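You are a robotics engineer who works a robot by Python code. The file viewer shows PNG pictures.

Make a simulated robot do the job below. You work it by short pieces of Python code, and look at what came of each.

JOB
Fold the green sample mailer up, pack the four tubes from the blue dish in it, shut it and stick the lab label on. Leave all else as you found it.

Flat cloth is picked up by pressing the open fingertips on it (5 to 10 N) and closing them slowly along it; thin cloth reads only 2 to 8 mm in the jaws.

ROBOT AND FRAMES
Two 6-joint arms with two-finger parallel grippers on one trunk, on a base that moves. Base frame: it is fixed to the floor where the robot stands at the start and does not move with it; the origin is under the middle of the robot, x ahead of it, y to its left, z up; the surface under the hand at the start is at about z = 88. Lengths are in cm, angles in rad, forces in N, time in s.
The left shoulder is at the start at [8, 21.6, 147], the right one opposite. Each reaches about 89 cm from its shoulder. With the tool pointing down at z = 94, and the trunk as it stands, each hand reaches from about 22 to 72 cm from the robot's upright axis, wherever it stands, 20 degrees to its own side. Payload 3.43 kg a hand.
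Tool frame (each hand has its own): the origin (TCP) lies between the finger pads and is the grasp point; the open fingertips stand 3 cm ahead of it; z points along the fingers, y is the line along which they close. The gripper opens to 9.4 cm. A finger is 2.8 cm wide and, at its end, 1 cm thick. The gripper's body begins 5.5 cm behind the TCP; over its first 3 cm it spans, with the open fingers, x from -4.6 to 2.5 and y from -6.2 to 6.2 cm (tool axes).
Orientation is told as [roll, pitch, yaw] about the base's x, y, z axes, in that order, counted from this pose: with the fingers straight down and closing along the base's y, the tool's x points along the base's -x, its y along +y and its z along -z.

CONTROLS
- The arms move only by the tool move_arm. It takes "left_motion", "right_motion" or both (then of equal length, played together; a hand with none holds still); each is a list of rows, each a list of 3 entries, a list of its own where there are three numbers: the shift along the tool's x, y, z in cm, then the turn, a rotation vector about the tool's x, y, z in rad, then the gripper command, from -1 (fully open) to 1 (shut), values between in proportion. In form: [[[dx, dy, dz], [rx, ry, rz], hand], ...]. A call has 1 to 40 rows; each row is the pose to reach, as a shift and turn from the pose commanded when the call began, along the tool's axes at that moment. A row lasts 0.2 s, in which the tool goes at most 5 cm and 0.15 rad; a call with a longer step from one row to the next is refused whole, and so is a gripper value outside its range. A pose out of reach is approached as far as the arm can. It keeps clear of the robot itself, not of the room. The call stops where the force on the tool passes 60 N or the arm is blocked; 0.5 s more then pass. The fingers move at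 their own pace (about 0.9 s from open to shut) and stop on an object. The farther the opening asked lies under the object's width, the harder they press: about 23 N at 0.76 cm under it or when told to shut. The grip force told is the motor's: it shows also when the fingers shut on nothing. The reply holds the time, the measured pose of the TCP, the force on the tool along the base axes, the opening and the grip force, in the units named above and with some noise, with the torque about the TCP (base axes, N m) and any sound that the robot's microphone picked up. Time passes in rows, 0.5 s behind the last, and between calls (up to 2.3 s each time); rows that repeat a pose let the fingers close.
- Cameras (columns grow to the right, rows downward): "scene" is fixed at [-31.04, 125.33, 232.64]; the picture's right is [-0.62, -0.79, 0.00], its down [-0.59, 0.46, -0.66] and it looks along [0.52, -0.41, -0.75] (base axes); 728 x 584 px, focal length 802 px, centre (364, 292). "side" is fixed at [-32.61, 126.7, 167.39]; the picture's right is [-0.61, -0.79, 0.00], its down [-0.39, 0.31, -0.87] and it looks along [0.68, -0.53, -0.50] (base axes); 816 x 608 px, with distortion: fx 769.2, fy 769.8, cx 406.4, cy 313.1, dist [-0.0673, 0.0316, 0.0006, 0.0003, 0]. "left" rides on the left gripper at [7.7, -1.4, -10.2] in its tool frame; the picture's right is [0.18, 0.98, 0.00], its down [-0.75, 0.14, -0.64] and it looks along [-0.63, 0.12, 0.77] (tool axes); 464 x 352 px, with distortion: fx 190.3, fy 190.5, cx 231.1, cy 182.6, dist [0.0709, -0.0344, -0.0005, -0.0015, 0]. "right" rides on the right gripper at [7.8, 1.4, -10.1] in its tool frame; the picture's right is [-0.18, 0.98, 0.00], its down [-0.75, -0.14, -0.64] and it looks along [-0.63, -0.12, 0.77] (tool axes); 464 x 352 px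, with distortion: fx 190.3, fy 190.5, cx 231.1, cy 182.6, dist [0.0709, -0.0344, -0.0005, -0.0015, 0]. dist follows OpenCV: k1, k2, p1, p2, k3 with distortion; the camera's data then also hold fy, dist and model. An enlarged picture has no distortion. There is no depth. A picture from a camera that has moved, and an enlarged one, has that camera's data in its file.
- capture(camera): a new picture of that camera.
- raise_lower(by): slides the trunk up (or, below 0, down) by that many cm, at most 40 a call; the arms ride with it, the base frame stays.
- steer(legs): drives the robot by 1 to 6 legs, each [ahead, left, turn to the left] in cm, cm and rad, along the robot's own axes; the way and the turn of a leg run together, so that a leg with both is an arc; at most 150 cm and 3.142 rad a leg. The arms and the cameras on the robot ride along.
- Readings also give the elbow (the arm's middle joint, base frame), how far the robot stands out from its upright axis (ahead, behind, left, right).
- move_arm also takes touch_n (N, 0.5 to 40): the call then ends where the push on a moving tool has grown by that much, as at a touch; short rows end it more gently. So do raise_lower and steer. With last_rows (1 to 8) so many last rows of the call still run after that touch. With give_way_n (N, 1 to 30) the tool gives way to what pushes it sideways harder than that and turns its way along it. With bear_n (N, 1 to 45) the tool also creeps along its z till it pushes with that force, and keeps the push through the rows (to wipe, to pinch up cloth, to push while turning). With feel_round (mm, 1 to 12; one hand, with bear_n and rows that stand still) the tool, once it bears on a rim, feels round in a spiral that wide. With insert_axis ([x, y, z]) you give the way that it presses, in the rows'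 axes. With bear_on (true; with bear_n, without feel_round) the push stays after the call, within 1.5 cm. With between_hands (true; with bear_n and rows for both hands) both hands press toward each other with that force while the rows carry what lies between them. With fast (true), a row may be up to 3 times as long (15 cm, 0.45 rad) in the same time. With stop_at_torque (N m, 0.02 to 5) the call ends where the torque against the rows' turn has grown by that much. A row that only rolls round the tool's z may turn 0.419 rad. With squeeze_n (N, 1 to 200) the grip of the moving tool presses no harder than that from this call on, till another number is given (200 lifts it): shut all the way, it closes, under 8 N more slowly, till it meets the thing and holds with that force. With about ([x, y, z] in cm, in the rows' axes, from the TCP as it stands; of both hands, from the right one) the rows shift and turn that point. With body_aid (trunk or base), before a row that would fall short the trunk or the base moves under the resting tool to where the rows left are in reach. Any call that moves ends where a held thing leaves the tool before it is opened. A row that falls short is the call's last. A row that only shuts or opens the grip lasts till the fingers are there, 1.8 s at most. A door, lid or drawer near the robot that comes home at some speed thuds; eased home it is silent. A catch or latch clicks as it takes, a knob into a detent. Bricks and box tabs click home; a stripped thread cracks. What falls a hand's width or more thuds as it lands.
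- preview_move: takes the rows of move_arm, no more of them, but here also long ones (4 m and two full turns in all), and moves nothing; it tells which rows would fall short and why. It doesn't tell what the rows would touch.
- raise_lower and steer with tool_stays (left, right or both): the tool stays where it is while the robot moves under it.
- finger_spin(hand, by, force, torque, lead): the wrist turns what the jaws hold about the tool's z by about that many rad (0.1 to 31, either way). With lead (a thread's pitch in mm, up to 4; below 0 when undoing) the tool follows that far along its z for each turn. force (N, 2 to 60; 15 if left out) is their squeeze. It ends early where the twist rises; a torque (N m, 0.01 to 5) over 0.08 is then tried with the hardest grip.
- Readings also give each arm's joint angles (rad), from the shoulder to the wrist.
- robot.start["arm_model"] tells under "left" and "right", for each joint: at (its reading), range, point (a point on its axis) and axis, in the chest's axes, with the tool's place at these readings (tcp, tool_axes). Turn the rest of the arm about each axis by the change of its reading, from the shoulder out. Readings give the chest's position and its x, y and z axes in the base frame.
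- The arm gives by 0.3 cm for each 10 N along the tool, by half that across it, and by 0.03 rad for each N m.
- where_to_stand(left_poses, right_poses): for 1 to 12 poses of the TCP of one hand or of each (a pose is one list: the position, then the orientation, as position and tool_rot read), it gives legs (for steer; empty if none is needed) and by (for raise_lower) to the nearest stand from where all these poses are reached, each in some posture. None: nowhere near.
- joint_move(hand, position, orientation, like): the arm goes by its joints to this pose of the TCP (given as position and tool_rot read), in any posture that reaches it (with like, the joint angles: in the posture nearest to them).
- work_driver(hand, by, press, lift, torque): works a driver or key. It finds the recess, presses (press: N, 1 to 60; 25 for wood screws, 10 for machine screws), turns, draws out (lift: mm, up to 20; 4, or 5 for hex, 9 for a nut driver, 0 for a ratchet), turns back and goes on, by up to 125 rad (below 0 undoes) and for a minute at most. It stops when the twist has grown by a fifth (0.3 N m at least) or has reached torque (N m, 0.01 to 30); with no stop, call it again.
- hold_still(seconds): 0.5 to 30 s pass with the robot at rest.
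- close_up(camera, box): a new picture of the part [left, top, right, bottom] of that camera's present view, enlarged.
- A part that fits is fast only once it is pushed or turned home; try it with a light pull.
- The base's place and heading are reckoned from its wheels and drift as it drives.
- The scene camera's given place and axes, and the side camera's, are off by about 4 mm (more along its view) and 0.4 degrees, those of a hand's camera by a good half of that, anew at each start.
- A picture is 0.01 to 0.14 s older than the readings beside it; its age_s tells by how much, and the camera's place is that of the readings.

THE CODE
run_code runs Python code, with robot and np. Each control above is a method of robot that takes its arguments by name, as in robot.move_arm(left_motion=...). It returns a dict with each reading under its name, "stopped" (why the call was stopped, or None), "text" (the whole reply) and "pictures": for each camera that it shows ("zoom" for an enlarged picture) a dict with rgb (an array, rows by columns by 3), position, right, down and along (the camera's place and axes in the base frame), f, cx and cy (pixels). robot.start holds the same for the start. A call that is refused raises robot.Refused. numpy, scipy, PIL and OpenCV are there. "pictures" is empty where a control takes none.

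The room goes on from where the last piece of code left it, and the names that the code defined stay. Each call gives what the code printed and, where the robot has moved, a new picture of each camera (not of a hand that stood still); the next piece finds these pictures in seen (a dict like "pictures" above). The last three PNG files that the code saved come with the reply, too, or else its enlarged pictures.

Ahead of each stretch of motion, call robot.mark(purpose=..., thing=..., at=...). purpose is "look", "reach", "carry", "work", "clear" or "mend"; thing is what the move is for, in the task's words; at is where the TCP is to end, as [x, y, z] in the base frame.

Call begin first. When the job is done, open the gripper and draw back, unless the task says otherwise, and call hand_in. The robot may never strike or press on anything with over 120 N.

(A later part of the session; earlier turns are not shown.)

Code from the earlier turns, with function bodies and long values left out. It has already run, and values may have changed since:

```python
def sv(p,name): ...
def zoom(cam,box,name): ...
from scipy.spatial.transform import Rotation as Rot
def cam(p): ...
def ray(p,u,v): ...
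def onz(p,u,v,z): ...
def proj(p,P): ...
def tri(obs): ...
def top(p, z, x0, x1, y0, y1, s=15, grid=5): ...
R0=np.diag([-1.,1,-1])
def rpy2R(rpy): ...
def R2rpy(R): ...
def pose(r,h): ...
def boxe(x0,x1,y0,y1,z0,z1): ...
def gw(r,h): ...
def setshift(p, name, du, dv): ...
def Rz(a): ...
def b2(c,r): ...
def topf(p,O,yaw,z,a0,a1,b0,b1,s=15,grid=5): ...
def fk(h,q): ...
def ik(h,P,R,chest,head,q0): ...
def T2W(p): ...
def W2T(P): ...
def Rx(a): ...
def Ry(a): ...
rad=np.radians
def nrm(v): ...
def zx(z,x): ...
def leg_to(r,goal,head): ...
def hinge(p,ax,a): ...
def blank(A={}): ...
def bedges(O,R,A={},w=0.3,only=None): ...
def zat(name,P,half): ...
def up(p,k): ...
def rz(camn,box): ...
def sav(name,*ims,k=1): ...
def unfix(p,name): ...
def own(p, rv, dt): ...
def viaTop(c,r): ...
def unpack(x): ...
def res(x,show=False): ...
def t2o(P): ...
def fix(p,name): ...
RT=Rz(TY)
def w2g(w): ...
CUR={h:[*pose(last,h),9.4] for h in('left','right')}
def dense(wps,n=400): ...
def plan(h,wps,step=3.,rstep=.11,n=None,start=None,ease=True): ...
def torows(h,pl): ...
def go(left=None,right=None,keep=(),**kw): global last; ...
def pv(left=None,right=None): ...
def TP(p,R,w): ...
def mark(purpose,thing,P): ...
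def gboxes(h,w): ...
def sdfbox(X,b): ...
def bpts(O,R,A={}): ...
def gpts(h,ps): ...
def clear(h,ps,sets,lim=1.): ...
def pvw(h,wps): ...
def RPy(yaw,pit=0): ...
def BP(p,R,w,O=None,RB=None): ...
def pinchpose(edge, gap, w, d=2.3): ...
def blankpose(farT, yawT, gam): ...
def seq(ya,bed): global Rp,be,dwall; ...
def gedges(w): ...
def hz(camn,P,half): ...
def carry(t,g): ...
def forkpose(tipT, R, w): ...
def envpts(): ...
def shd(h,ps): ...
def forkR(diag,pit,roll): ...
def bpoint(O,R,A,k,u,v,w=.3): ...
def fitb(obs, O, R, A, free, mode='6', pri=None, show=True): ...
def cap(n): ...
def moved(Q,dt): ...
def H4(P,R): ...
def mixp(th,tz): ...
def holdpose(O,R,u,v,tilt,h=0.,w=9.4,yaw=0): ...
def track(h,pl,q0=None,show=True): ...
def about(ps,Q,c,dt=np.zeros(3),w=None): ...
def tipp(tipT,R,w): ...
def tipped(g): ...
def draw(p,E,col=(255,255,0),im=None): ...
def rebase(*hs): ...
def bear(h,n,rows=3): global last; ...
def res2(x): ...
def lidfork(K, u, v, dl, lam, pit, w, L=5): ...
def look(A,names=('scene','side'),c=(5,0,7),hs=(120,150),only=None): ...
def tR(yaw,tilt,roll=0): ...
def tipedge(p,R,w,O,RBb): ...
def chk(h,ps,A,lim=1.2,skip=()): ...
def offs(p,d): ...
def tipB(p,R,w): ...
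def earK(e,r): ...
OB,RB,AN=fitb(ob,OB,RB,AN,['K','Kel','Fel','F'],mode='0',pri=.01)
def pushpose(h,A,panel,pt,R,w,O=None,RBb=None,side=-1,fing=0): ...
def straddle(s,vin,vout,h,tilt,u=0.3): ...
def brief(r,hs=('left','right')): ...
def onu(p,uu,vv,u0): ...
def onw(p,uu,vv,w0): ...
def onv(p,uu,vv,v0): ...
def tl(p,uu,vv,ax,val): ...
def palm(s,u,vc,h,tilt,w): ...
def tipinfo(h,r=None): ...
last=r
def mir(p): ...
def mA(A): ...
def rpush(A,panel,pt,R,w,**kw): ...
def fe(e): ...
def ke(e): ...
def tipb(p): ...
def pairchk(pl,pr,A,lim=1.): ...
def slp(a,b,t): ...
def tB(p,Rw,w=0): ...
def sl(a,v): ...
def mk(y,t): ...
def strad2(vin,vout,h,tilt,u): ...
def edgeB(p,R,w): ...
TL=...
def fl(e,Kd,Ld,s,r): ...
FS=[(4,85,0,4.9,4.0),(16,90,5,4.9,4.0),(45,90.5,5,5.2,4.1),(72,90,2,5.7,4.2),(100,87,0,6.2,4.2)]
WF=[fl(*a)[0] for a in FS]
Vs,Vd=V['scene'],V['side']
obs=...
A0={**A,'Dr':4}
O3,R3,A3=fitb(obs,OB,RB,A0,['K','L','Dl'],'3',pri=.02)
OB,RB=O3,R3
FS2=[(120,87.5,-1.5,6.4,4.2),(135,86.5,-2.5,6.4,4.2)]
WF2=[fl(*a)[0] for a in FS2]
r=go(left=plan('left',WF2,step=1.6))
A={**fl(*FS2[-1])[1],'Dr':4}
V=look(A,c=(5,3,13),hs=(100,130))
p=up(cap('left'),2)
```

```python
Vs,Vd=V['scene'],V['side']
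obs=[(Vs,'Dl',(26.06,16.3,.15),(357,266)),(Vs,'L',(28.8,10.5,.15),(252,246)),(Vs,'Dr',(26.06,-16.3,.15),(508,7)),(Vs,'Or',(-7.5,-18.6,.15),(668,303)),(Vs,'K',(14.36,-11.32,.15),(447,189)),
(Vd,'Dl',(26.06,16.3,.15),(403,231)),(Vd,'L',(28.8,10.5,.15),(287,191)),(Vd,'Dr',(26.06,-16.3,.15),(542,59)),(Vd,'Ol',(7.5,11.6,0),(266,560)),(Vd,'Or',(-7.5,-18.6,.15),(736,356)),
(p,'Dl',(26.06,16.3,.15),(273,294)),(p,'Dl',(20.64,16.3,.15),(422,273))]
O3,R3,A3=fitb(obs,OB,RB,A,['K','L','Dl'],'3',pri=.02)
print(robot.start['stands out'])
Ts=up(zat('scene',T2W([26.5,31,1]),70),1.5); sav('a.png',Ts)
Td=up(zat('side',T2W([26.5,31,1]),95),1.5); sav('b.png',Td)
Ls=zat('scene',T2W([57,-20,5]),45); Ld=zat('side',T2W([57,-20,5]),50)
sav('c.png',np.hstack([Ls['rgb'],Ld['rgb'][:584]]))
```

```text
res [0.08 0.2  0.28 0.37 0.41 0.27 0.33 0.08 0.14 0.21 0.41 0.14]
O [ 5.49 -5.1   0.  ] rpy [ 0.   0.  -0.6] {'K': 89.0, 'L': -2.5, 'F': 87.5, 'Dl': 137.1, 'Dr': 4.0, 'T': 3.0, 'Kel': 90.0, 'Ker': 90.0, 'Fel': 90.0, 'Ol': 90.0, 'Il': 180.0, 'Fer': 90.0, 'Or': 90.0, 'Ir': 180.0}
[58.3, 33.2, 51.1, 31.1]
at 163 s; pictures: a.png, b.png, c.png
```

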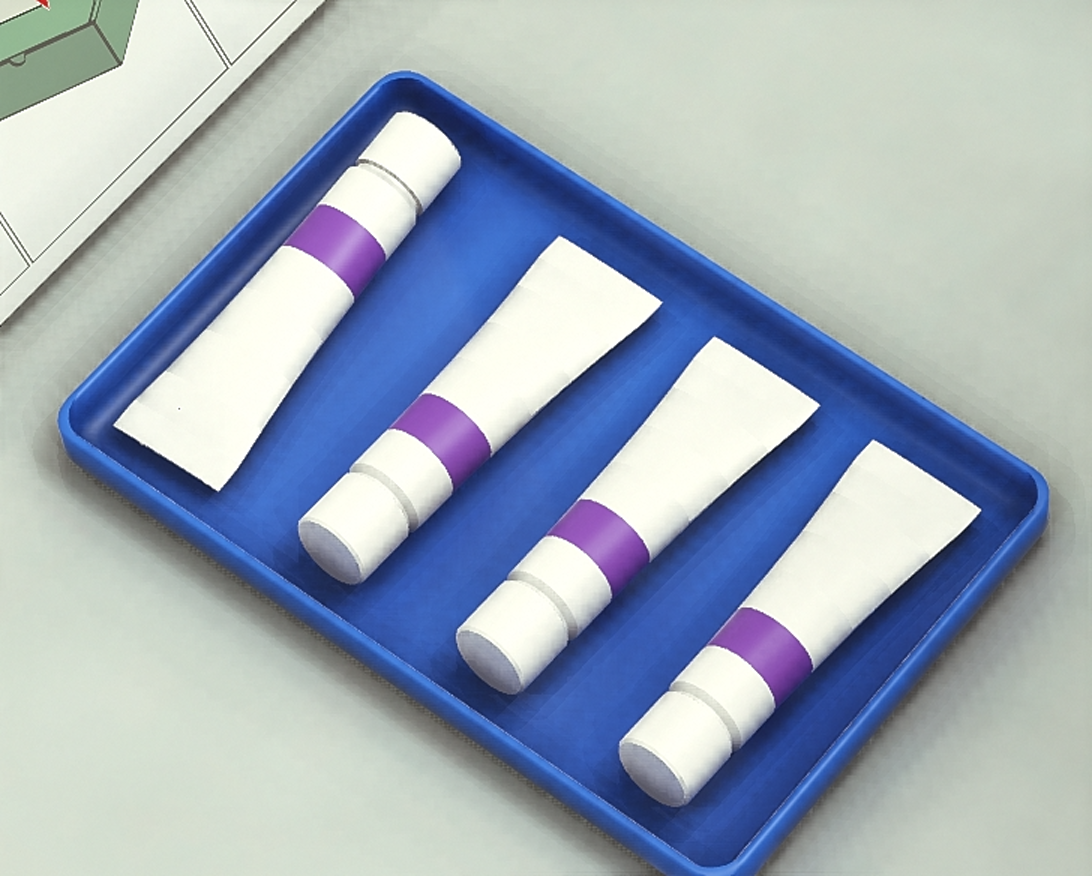

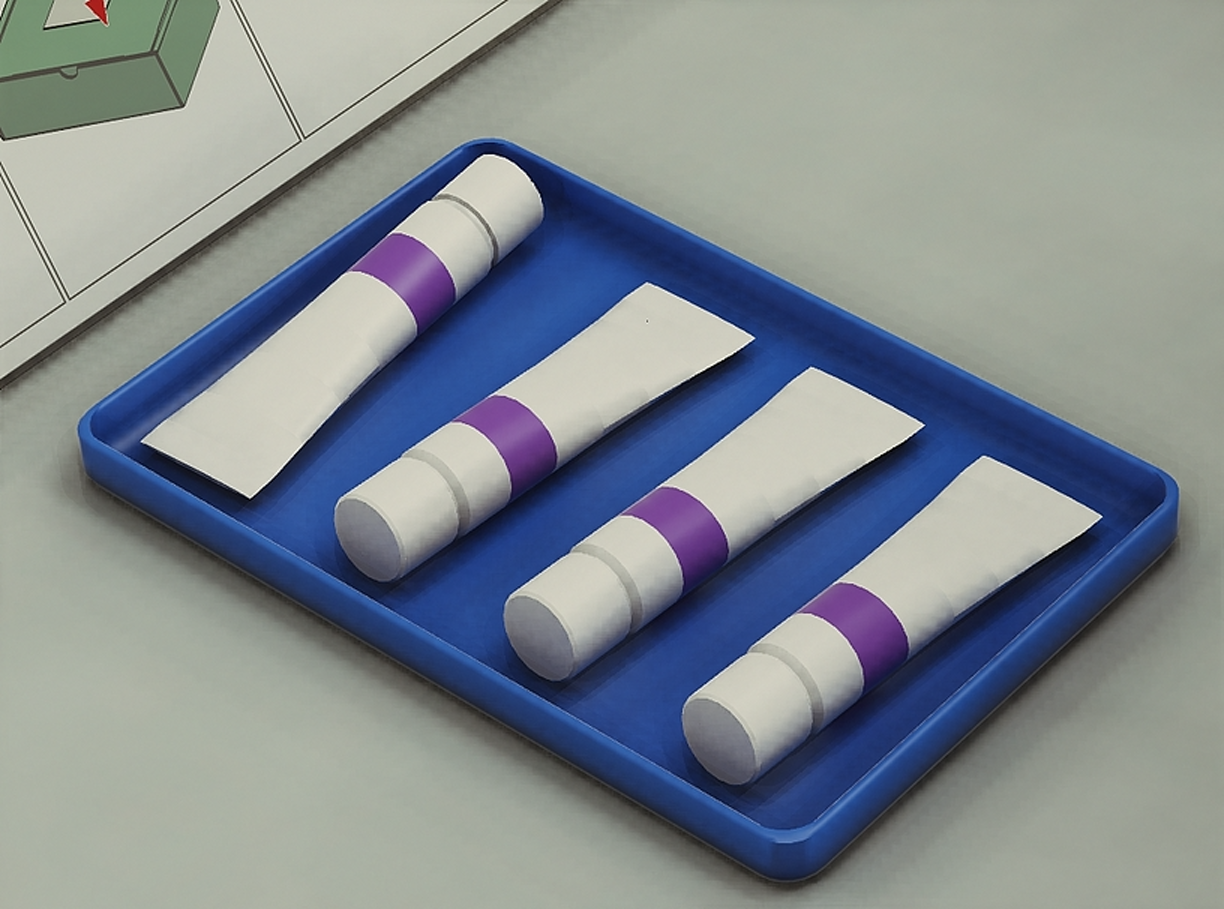

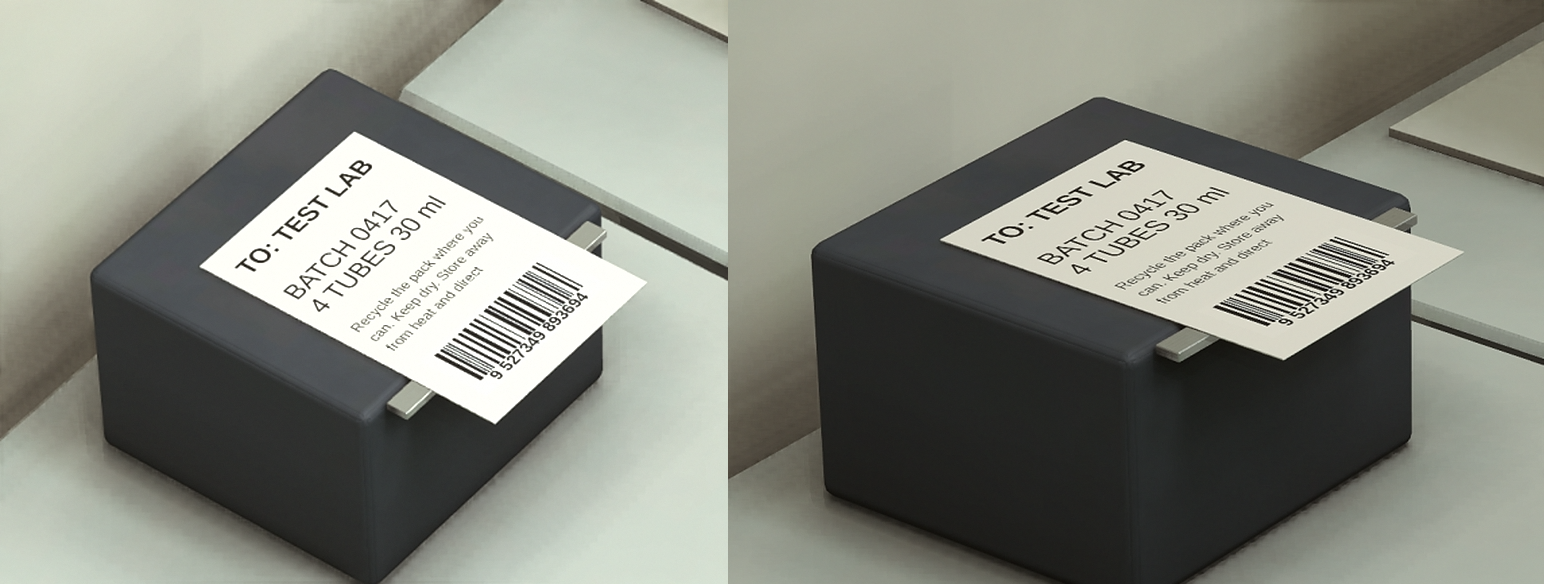

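```python
def tr2(a,pa,b,pb):
    C1,d1=ray(a,*pa); C2,d2=ray(b,*pb); M=np.zeros((3,3)); y=np.zeros(3)
    for C,d in((C1,d1),(C2,d2)):
        d=d/np.linalg.norm(d); Q=np.eye(3)-np.outer(d,d); M+=Q; y+=Q@C
    X=np.linalg.solve(M,y); return W2T(X).round(2)
cr={1:[((874,440),(985,456)),((981,511),(1103,517))],2:[((715,337),(811,367)),((820,405),(925,426))],3:[((558,236),(647,282)),((662,302),(756,338))],4:[((114,426),(141,441)),((219,491),(250,498))]}
capc={1:((652,772),(718,741)),2:((490,661),(539,638)),3:((330,551),(367,538))}
for k in cr: print(k,[tr2(Ts,a,Td,b) for a,b in cr[k]], tr2(Ts,capc[k][0],Td,capc[k][1]) if k in capc else '')
for nm,a,b in [('far-left',(200,266),(940,240)),('far-right',(355,131),(1127,140)),('near-right',(647,280),(1464,252)),('near-left',(496,424),(1283,360)),('bar-left',(408,413),(1177,355)),('bar-right',(606,230),(1417,213)),('disp back-left bottom',(107,443),(829,497)),('disp front-right bottom',(603,378),(1410,442)),('disp front-left top',(368,417),(1135,355))]:
    print(nm,tr2(Ls,a,Ld,(b[0]-728,b[1])))
```

```text
1 [array([19.6 , 25.71,  0.82]), array([16.  , 25.77,  0.88])] [17.93 37.08  1.52]
2 [array([24.98, 25.78,  0.89]), array([21.43, 25.72,  0.81])] [23.23 37.14  1.62]
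3 [array([30.39, 25.8 ,  0.9 ]), array([26.82, 25.73,  0.84])] [28.61 37.2   1.73]
4 [array([36.07, 37.44,  0.93]), array([32.53, 37.25,  0.89])] 
far-left [ 60.13 -15.75   7.77]
far-right [ 60.05 -23.34   7.8 ]
near-right [ 48.82 -23.4    7.71]
near-left [ 48.72 -15.67   7.77]
bar-left [ 51.27 -14.62   7.57]
bar-right [ 51.08 -24.36   7.81]
disp back-left bottom [ 62.79 -13.8    0.16]
disp front-right bottom [ 51.84 -25.1    0.46]
disp front-left top [ 51.96 -13.69   7.74]
at 163 s; pictures: none, as the robot has not moved
```

```python
OB=T2W([5.49,-4.95,0]); RB=RT@Rz(rad(-.6)); AN.update(K=88.5,L=-1,Dl=90)
cl=palm(1,2.7,11.3,2.1,41,3.2); Ra=CUR['left'][1]; Rk=cl[1]
def back(p,d,w=None): return (p[0]-p[1][:,2]*d,p[1],p[2] if w is None else w)
print(tipb(back(cl,8)))
LW=[tB((2.2,11.6,13),slp(Ra,Rk,.1)),tB((-.5,13.2,12.2),slp(Ra,Rk,.45),1.5),tB((-2,12,10.5),slp(Ra,Rk,.85),3),back(cl,6.5),cl]
pl=plan('left',LW,step=3.,rstep=.125)
for q in pl: print(tipb(q),chk('left',q,AN,1.2))
print(robot.preview_move(left_motion=torows('left',pl))['text'])
```

```text
[-1.5 11.3  9. ]
[ 3.5  9.3 13. ] ['Dl/tipP:-0.6']
[ 2.2 11.6 13. ] ['Dl/tipM:0.3']
[ 1.  12.2 12.8] ['Dl/tipM:0.9']
[ 0.2 12.6 12.5] []
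[-0.3 13.1 12.3] []
[-0.8 13.3 12. ] []
[-1.3 13.  11.7] []
[-1.7 12.5 11.2] []
[-2.  12.1 10.6] []
[-1.6 11.7  9.5] []
[-0.2 11.2  7.4] ['Ol/tipP:1.1', 'Sl/tipP:1.1', 'Il/tipM:1.2']
[ 1.5 11.   5.1] ['Kel/tipP:1.1', 'Fel/tipP:1.1', 'Ol/tipP:0.9', 'Sl/tipP:0.9']
[ 3.  11.1  3.6] ['Ol/finP:1.0', 'Sl/finP:1.0', 'Il/body:1.1']
[ 3.7 11.3  3. ] ['Fel/body:0.9', 'Ol/body:0.5', 'Sl/body:0.5', 'Il/body:0.5']
every row is in reach
at 163 s; pictures: scene, side
```

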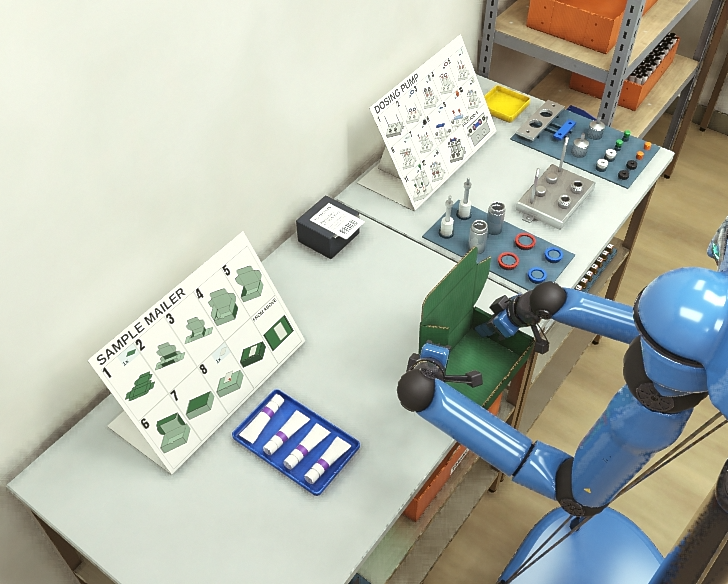

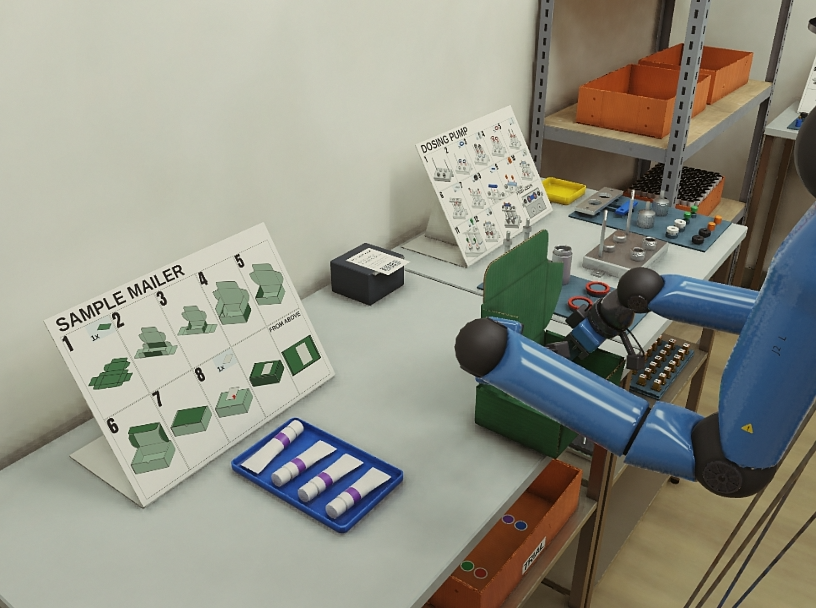

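```python
cl=palm(1,2.7,11.3,2.1,41,3.6)
LW=[tB((2.2,11.6,13),slp(Ra,Rk,.1)),tB((-.5,12.9,12.2),slp(Ra,Rk,.48),1.5),tB((-2,11.7,10.3),slp(Ra,Rk,.9),3.4),back(cl,6.5),back(cl,3),cl]
pl=plan('left',LW,step=3.,rstep=.125)
mark('reach','left wall of the mailer (to hold the box)',cl[0])
r=go(left=pl); rebase('left'); print(tipinfo('left'))
V=look(AN,c=(5,3,13),hs=(100,130))
p=up(cap('left'),2); sav('a.png',draw(p,bedges(OB,RB,AN,w=.15),(255,0,0)))
```

```text
left err 0.15 0.005
stopped: None
left T [7.32 6.23 5.35] z [ 0.66 -0.01 -0.75] F [ 0.1 -0.4  0.6] M [-0.01 -0.02  0.02] w 3.65 g 0.0 q [-0.445, -0.188, 0.0, 1.808, -0.351, -0.983, 0.55]
right T [  8.29 -16.01   3.92] z [ 0.57 -0.02 -0.82] F [-4.4 -0.9 27. ] M [0.03 1.33 0.07] w 1.32 g 23.0 q [-0.3, -0.141, 0.0, 1.768, -0.206, -1.056, 0.354]
[ 2.68 11.2   2.2 ]
at 166 s; pictures: scene, left, side, b.png, c.png, a.png
```

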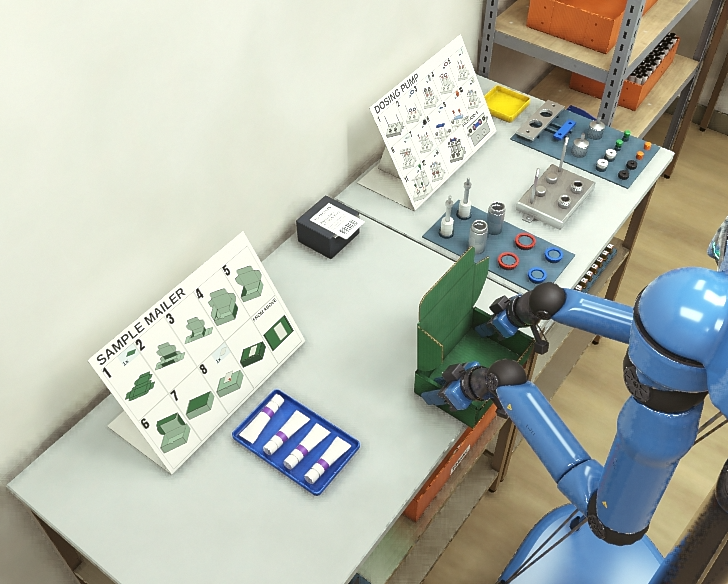

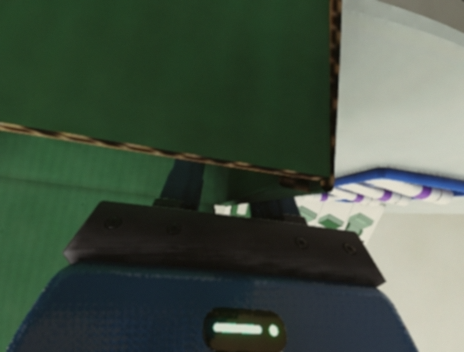

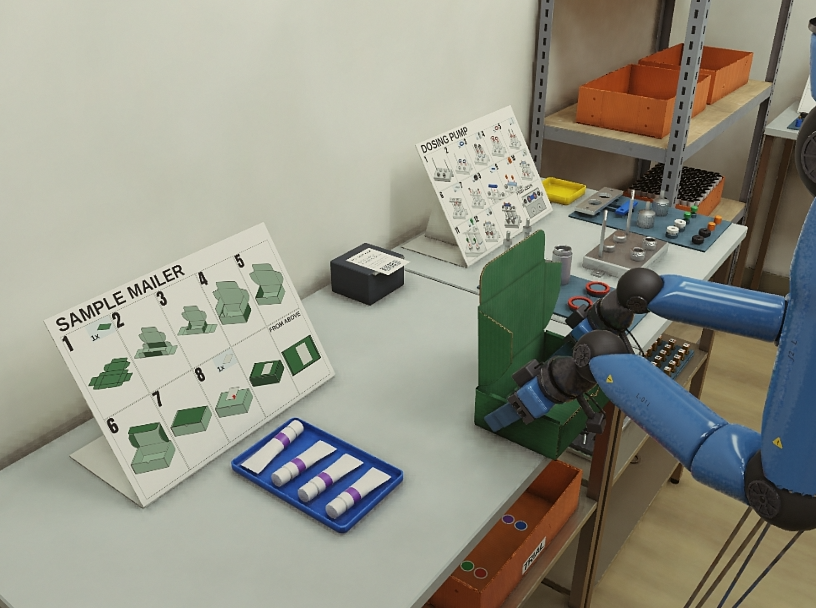

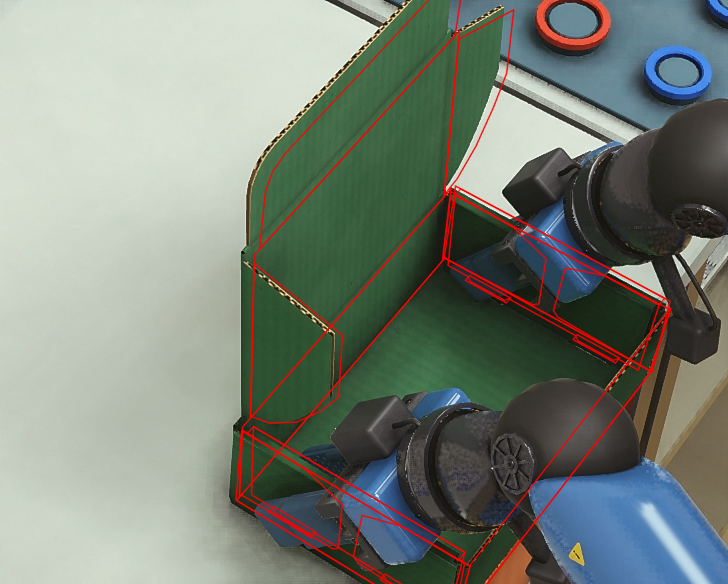

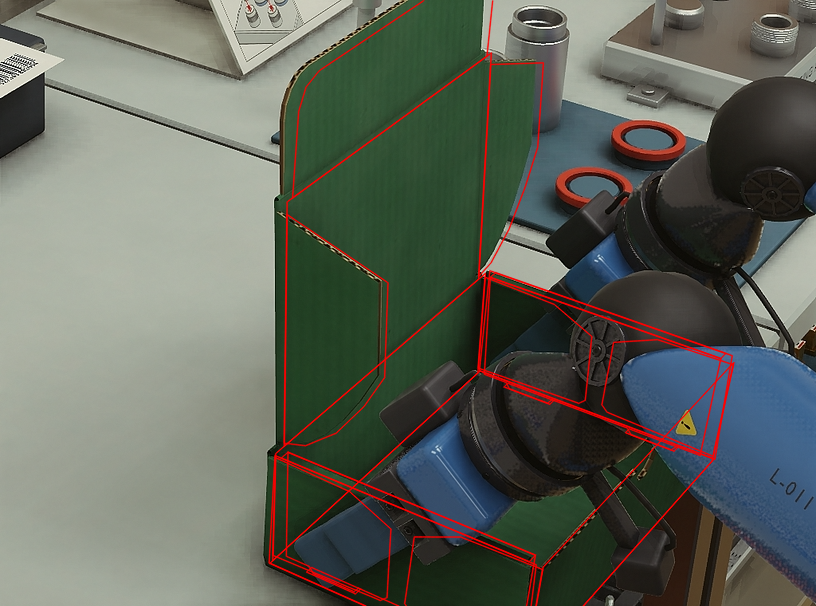

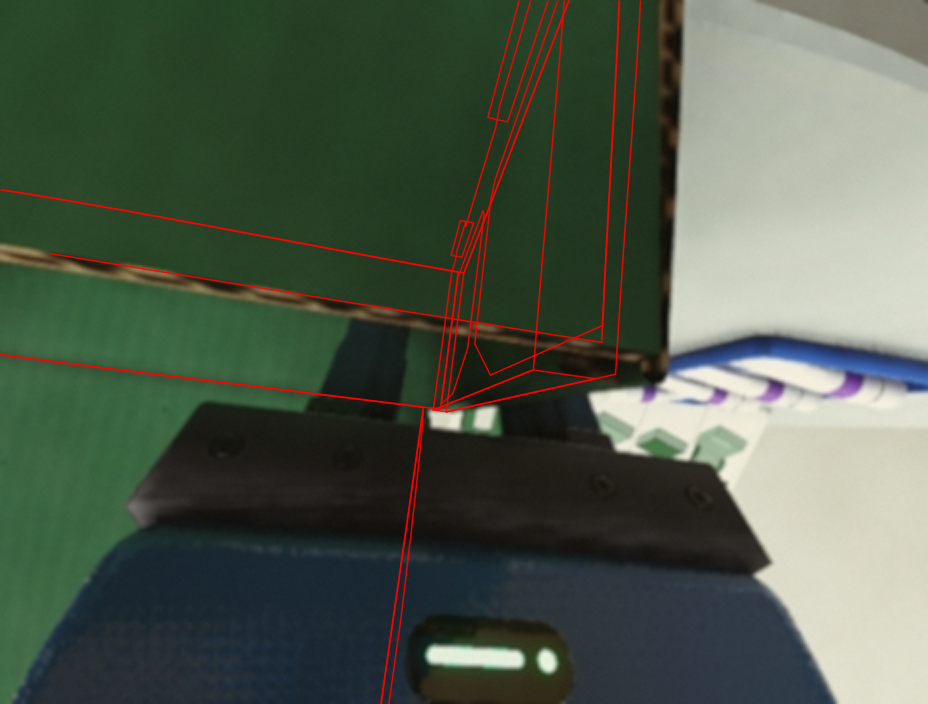

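```python
Vs,Vd=V['scene'],V['side']
obs=[(Vs,'Dl',(26.06,16.3,.15),(333,334)),(Vs,'L',(28.8,10.5,.15),(244,250)),(Vs,'Dr',(26.06,-16.3,.15),(502,7)),(Vs,'Or',(-7.5,-18.6,.15),(666,303)),(Vs,'K',(14.36,-11.32,.15),(446,189)),(Vs,'Ol',(7.5,11.6,0),(230,497)),
(Vd,'Dl',(26.06,16.3,.15),(381,281)),(Vd,'L',(28.8,10.5,.15),(277,198)),(Vd,'Dr',(26.06,-16.3,.15),(536,60)),(Vd,'Ol',(7.5,11.6,0),(265,563)),(p,'F',(-14.25,11.32,.15),(660,362))]
O3,R3,A3=fitb(obs,OB,RB,AN,['K','L','Dl'],'3',pri=.02)
OB,RB=O3,R3; AN.update(K=A3['K'],L=A3['L'],Dl=A3['Dl']); print(tipinfo('left'),tipinfo('right'))
def fr(e,Kd,Ld,s,r_): 
    A={**AN,'K':Kd,'L':Ld,'Dl':e,'Dr':e}
    return mir(pushpose('left',A,'Dl',(14.36+s,10.5+r_),forkR(-10+e*.2,32+e*.02,0),0))
FSr=[(4,87.5,-1,4.9,4.0),(16,90.5,5,4.9,4.0),(45,90.5,5,5.2,4.1),(72,90,2,5.7,4.2),(100,88.5,0,6.2,4.2),(120,88,-1.5,6.4,4.2),(133,88,-2.5,6.4,4.2)]
WR=[fr(*a) for a in FSr]
pm=pose(last,'right')+(3.4,); Ra=pm[1]; Rk=WR[0][1]
TRr=[offs(pm,(0,0,.3)),back(pm,4),back(pm,8.3),tB((-.2,-13.5,10.6),slp(Ra,Rk,.25),2),tB((3.2,-17.3,11.2),slp(Ra,Rk,.55),0),tB((8,-19.6,11.4),slp(Ra,Rk,.82)),tB((11.4,-18,11.5),slp(Ra,Rk,.97)),offs(WR[0],(1.,0,0))]
pr=plan('right',TRr[:1],n=2,ease=False)+plan('right',TRr[1:],step=3.4,rstep=.125,start=TRr[0])
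lc=palm(1,2.7,11.28,.45,41,0); pl=plan('left',[palm(1,2.7,11.28,1.7,41,1.5)],n=2,ease=False); pl+=plan('left',[lc],n=3,start=pl[-1])
for q in pr: print(tipb(q),round(q[2],1),chk('right',q,AN,1.1))
print(robot.preview_move(right_motion=torows('right',pr+plan('right',WR,step=1.8,start=pr[-1])))['text'])
```

```text
res [0.09 0.12 0.26 0.07 0.05 0.29 0.19 0.1  0.1  0.12 0.46]
O [ 5.6  -4.78  0.  ] rpy [ 0.   0.  -0.7] {'K': 87.2, 'L': -0.6, 'F': 87.5, 'Dl': 89.6, 'Dr': 4.0, 'T': 3.0, 'Kel': 90.0, 'Ker': 90.0, 'Fel': 90.0, 'Ol': 90.0, 'Il': 180.0, 'Fer': 90.0, 'Or': 90.0, 'Ir': 180.0}
[ 2.54 11.03  2.2 ] [  3.43 -11.22   0.69]
[  4.6 -11.3   1.1] 1.7 ['base/tipP:0.0', 'F/cam:0.2', 'Ker/finM:0.6', 'Fer/body:0.0', 'Or/body:-0.5', 'Sr/body:-0.6', 'Ir/body:-0.5', 'table:0.2']
[  4.5 -11.2   1.8] 3.4 ['base/tipP:0.7', 'F/cam:0.8', 'Fer/body:0.8', 'Or/body:0.0', 'Sr/body:0.0', 'Ir/body:0.0', 'table:1.0']
[  3.5 -11.2   3.1] 3.4 ['Or/finM:1.1', 'Sr/finM:1.1']
[  1.5 -11.1   5.6] 3.4 ['Or/finM:1.0', 'Sr/finM:1.0']
[ -0.2 -11.2   8.3] 3.4 []
[ -0.3 -12.1   9.7] 2.7 []
[ -0.3 -13.   10.4] 2.3 []
[ -0.  -13.9  10.7] 1.8 []
[  0.9 -15.2  10.9] 1.1 []
[  2.2 -16.6  11.1] 0.5 []
[  3.7 -17.6  11.2] 0.0 []
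[  5.4 -18.6  11.3] 0.0 []
[  7.2 -19.4  11.4] 0.0 []
[  9.2 -19.5  11.4] 0.0 []
[ 11.4 -18.   11.5] 0.0 []
[ 10.9 -15.6  11.5] 0.0 []
[ 10.4 -14.6  11.4] 0.0 ['Dr/tipP:1.0']
every row is in reach
at 166 s; pictures: scene, side
```

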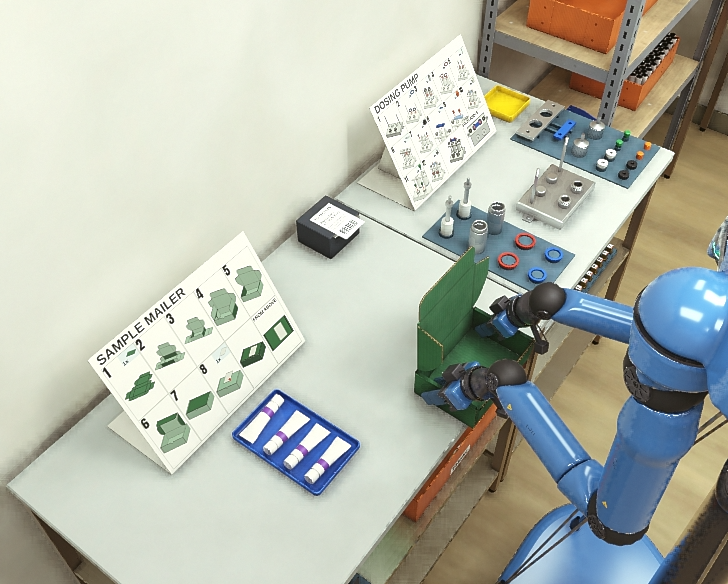

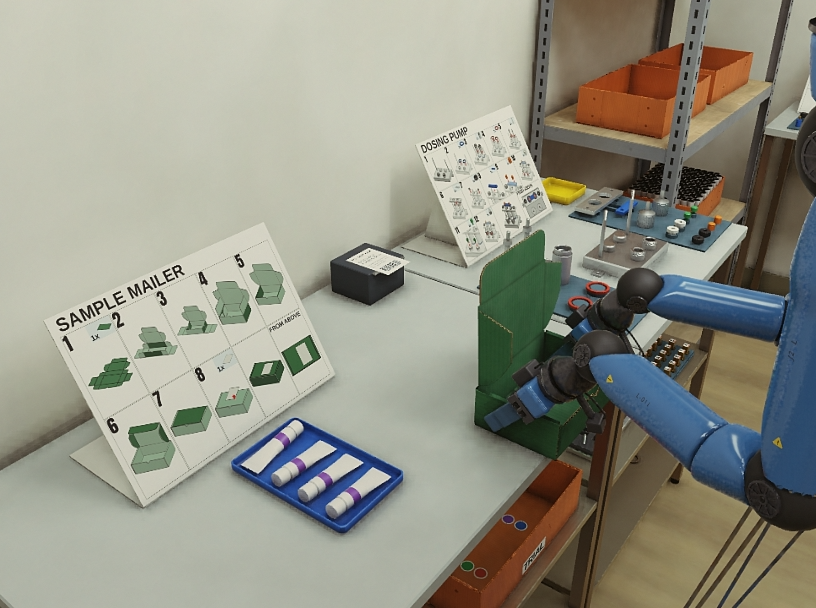

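```python
lc=palm(1,2.7,11.3,.5,41,0); pl=[palm(1,2.7,11.3,1.6,41,0)]; pl+=plan('left',[lc],n=2,start=pl[-1],ease=False)
pr0=[(q[0],q[1],3.4) for q in plan('right',TRr[:1],n=3,ease=False)]
mark('reach','left wall of the mailer (to hold the box)',lc[0])
r=go(left=pl,right=pr0,keep=('left',)); rebase('right'); print(tipinfo('left'),tipinfo('right'))
mark('reach',"lid's right flap of the mailer",TRr[-1][0])
if r['right_width']>2.8:
    r=go(right=plan('right',TRr[1:],step=3.4,rstep=.125)); rebase('right'); print(tipb(CUR['right']))
V=look(AN,c=(5,-3,13),hs=(100,130))
p=up(cap('right'),2); sav('a.png',draw(p,bedges(OB,RB,AN,w=.15),(255,0,0)))
```

```text
left err 1.02 0.005
right err 0.2 0.013
stopped: None
left T [7.38 6.47 4.66] z [ 0.66 -0.01 -0.75] F [-6.3  5.3 27.9] M [ 0.09  0.12 -0.11] w 1.35 g 22.8 q [-0.428, -0.188, 0.0, 1.791, -0.34, -0.96, 0.529]
right T [  8.33 -15.94   4.41] z [ 0.57 -0.03 -0.82] F [ 0.2  0.4 -0.7] M [-0.   -0.01 -0.03] w 3.44 g 0.0 q [-0.304, -0.143, 0.0, 1.78, -0.218, -1.068, 0.356]
[ 2.6  11.27  1.51] [  3.48 -11.2    1.18]
right err 0.34 0.006
stopped: None
left T [7.4  6.46 4.64] z [ 0.66 -0.01 -0.75] F [-6.1  4.7 27.6] M [ 0.07  0.07 -0.17] w 1.35 g 23.3 q [-0.428, -0.187, 0.0, 1.791, -0.339, -0.96, 0.529]
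right T [ 16.09 -21.99  12.7 ] z [-0.13  0.84 -0.53] F [-0.  -0.4  0.1] M [0.02 0.02 0.  ] w 0.0 g 16.1 q [0.271, 0.552, 0.0, 0.923, 0.941, -1.883, -0.319]
[ 10.3 -14.6  11.1]
at 172 s; pictures: scene, right, left, side, b.png, c.png, a.png
```

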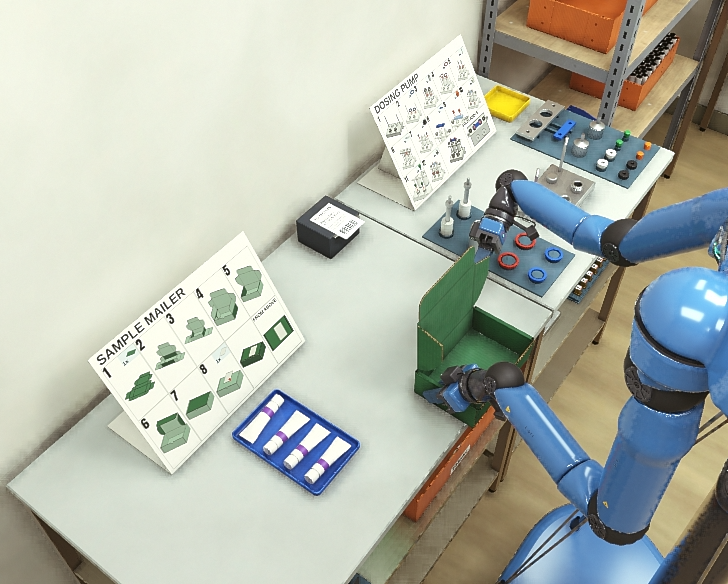

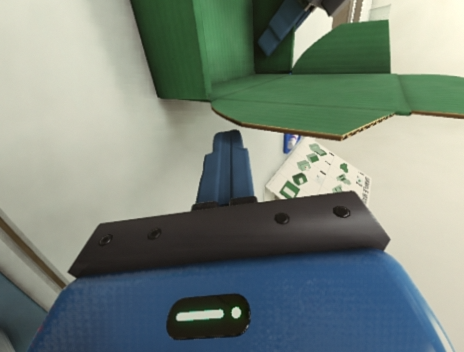

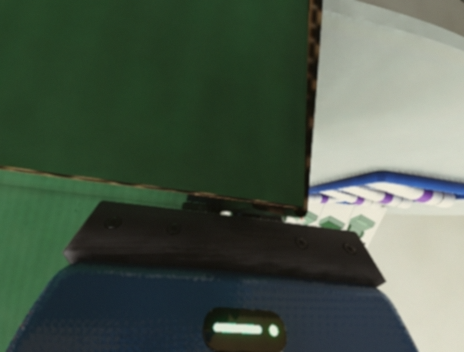

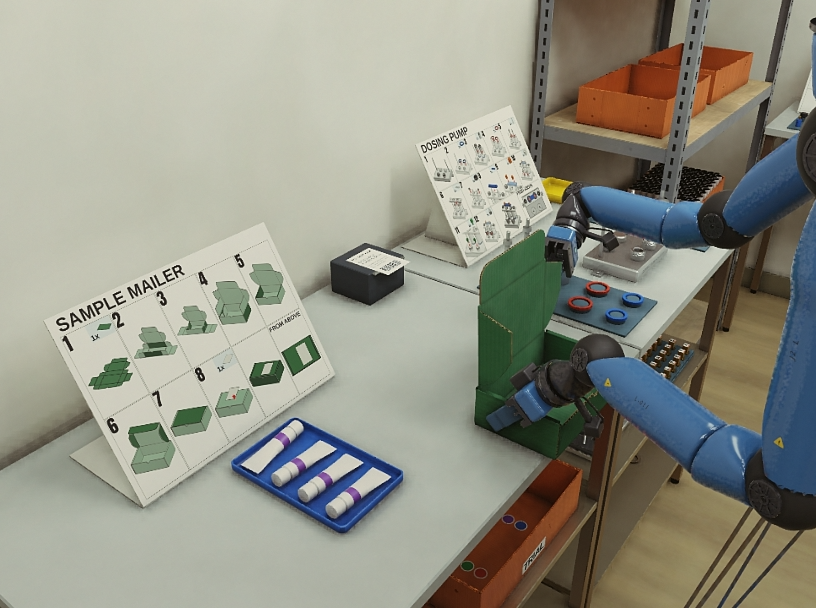

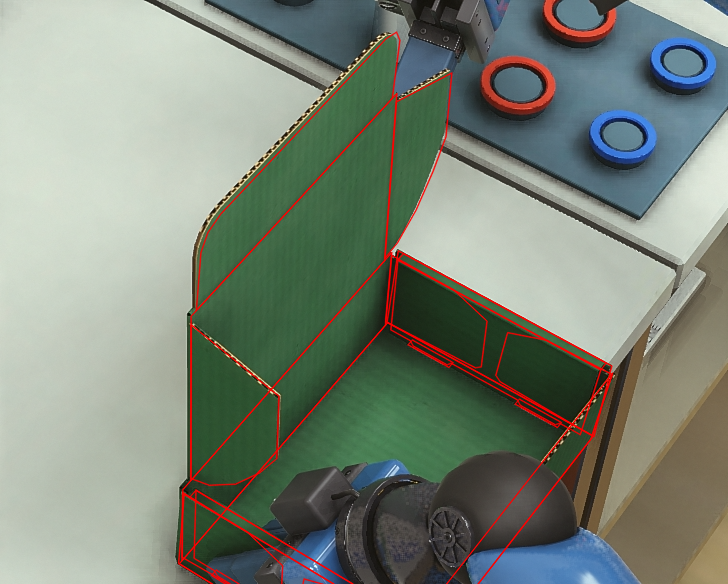

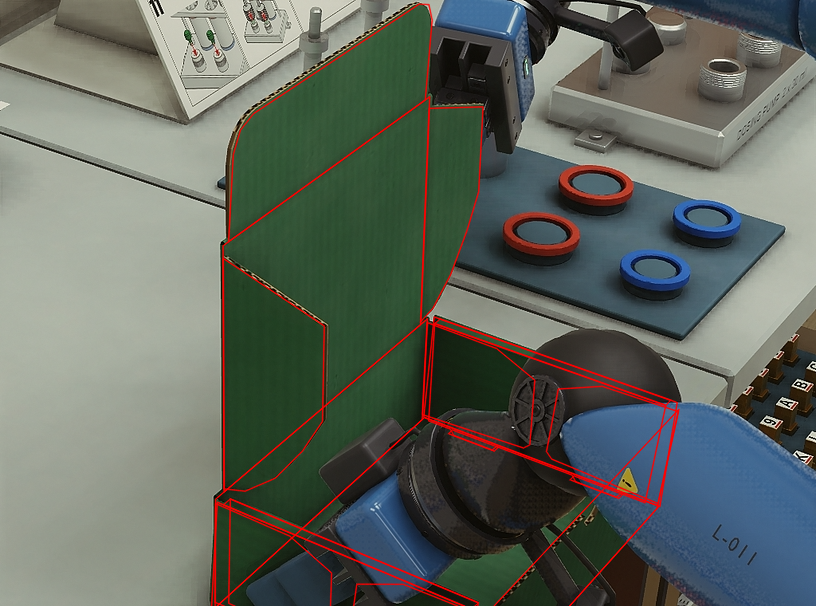

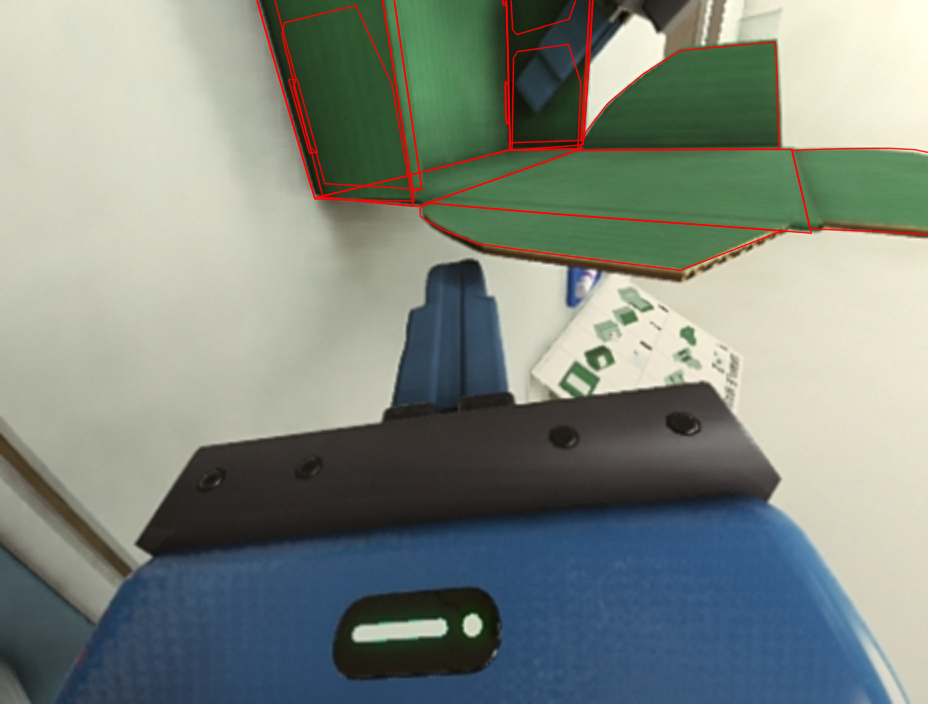

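```python
FSr[-1]=(135,87.5,-2.5,6.4,4.2); WR=[fr(*a) for a in FSr]
mark('work',"lid's right flap of the mailer",WR[-1][0])
r=go(right=plan('right',WR,step=1.8)); print(tipb(pose(r,'right')+(0,)))
A={**AN,'K':88,'L':-2,'Dr':135}; V=look(A,c=(5,-3,13),hs=(100,130))
p=up(cap('right'),2); sav('a.png',draw(p,bedges(OB,RB,A,w=.15),(255,0,0)))
```

```text
right err 0.29 0.006
stopped: None
left T [7.41 6.51 4.61] z [ 0.66 -0.02 -0.75] F [-4.4  8.  28.6] M [-0.18  0.26 -0.21] w 1.35 g 23.3 q [-0.421, -0.19, 0.0, 1.792, -0.323, -0.955, 0.517]
right T [  8.51 -15.13  14.85] z [ 0.25  0.78 -0.57] F [ 1.2 -5.1 -0.5] M [-0.03  0.03 -0.11] w 0.0 g 15.7 q [0.178, 0.035, 0.0, 1.759, 0.955, -1.604, 0.255]
[ 3.8 -8.  13.1]
at 174 s; pictures: scene, right, side, b.png, c.png, a.png
```

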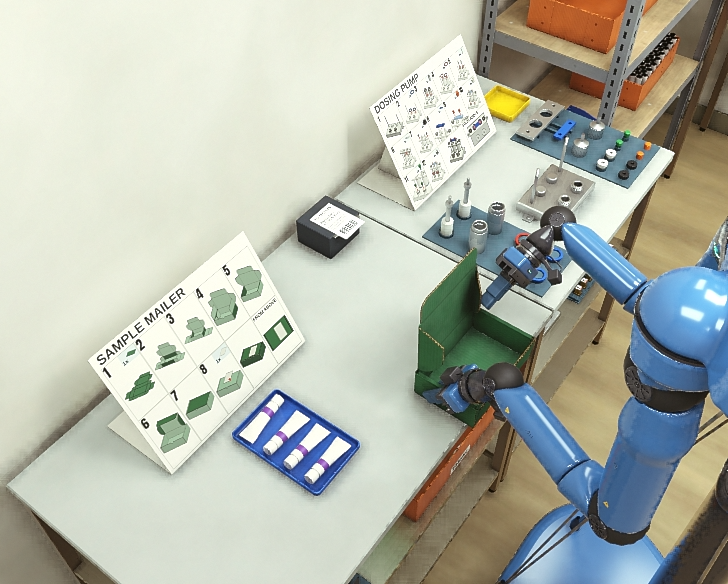

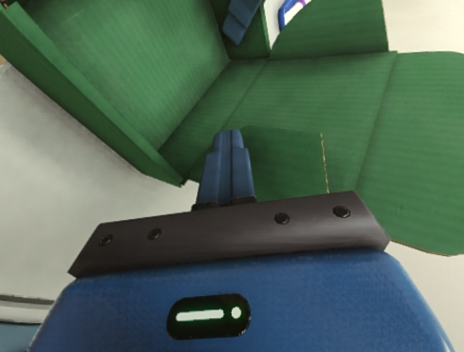

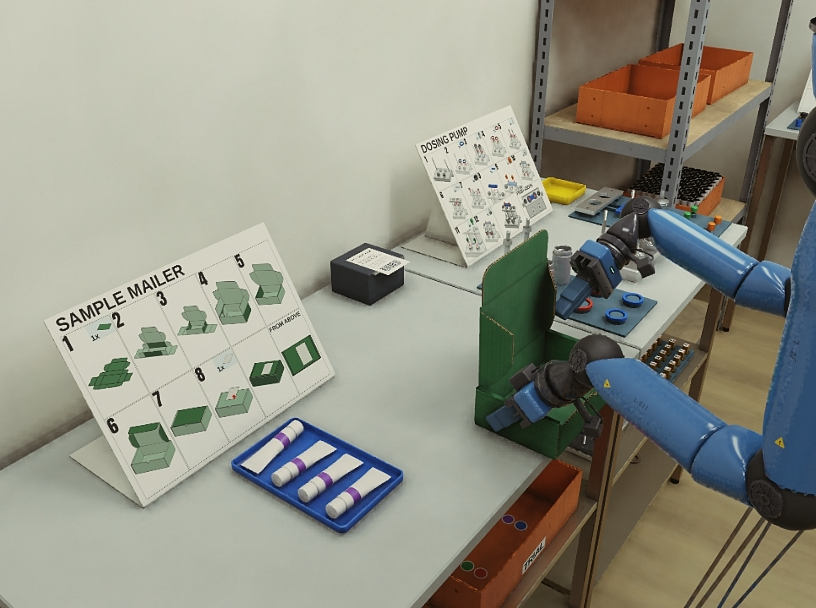

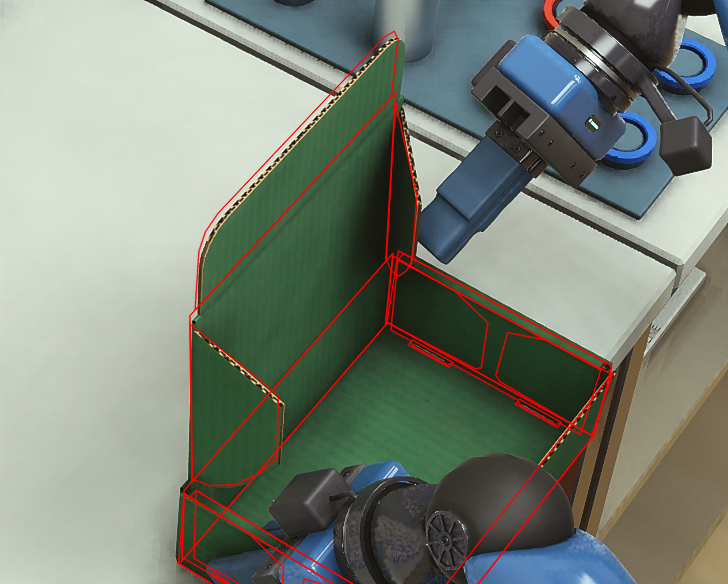

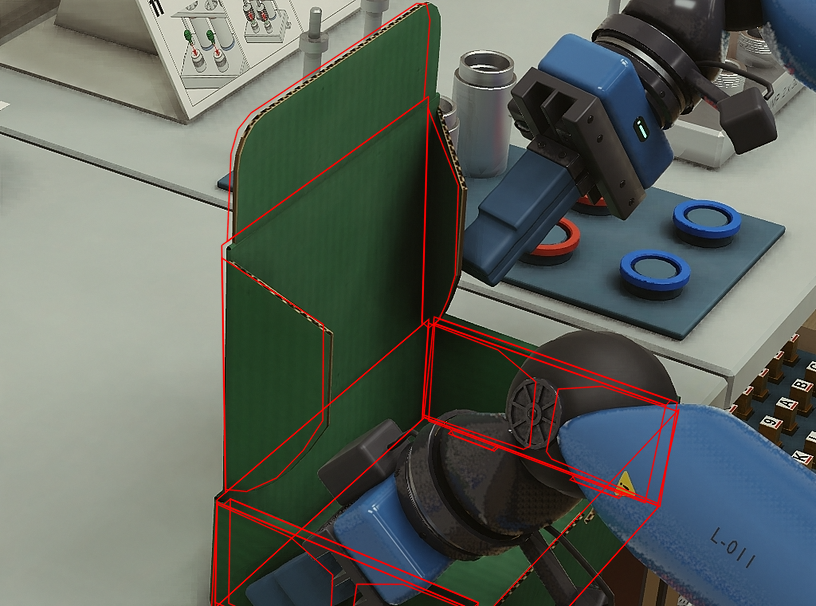

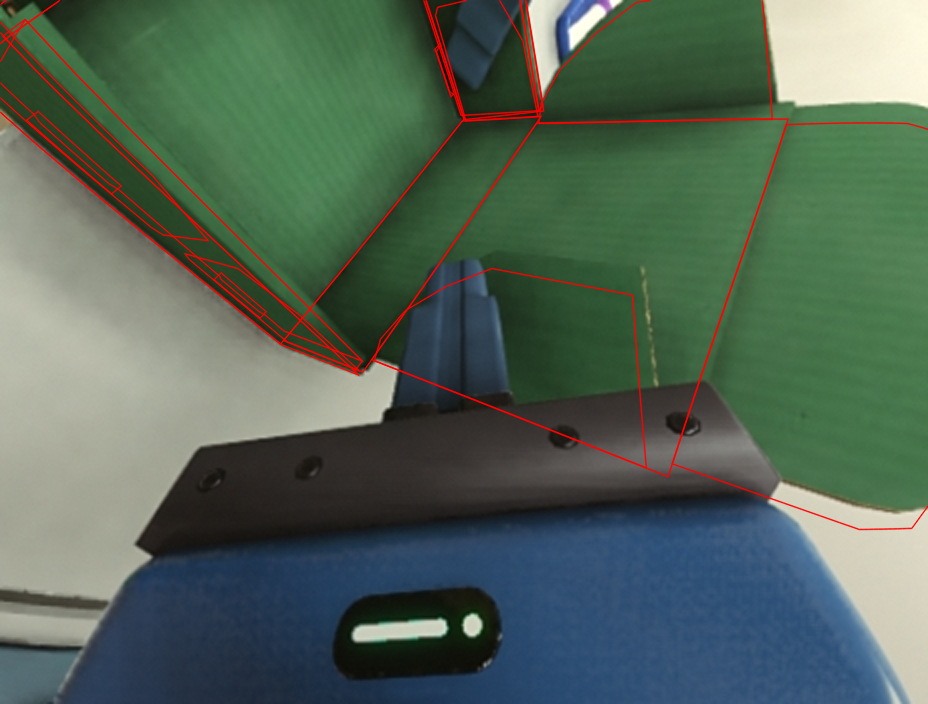

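```python
def rpy(R): return [float(x) for x in Rot.from_matrix(R@R0.T).as_euler('xyz')]
print(rpy(pose(last,'left')[1]),last['left_tool_rot'])
def plist(p): return [float(x) for x in p[0]]+rpy(p[1])
BN=np.array([12.5,-1,0])
def sideR(tilt,s=1): return tR(0,tilt,90*s)
print('x of sideR',sideR(45)[:,0].round(2),sideR(45,-1)[:,0].round(2))
LP=[tipp((17.85,32.7,.7),tR(-90,16),4.5),tipp((28.6,32.7,.7),tR(-90,16),4.5),tipp((34.6,30.4,.7),tR(90,16),4.5),tipp((34.6,30.4,6),tR(90,16),4.5),tipp(BN+[0,-7.1,.7],tR(0,16),3),tipp(BN+[0,7.1,.7],tR(0,16),3),tipp(BN+[-4,7.1,9],tR(0,20),3),tipp(BN+[-2,-7.1,8],tR(0,18),3)]
sg=1 if sideR(45)[1,0]>0 else -1
RP=[tipp(BN+[9,-2,22.5],sideR(45,sg),4),tipp(BN+[7.5,-2,21.3],sideR(88,sg),0),tipp(BN+[4,-2,17],sideR(35,sg),6),tipp(BN+[-3.5,-2,10],sideR(22,sg),5),tipp((50.6,-19.5,7.75),sideR(82,sg),2),tipp(BN+[-3,0,8.5],sideR(75,sg),0)]
for nm,kw in [('left',dict(left_poses=[plist(p) for p in LP])),('right',dict(right_poses=[plist(p) for p in RP])),('both',dict(left_poses=[plist(p) for p in LP],right_poses=[plist(p) for p in RP]))]:
    print(nm,robot.where_to_stand(**kw)['text'])
```

```text
[-0.008999999999999994, -0.7180000000000001, 0.257] [-0.009, -0.718, 0.257]
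x of sideR [-0.  1. -0.] [-0. -1. -0.]
left legs: [[7.5, 22.5, 0.0], [0.0, 0.0, -1.047]]
by: 0.0
right legs: [[7.5, 0.0, 0.0], [0.0, 0.0, 0.262]]
by: -10.0
both legs: [[7.5, 7.5, 0.0]]
by: -10.0
at 174 s; pictures: scene, side
```

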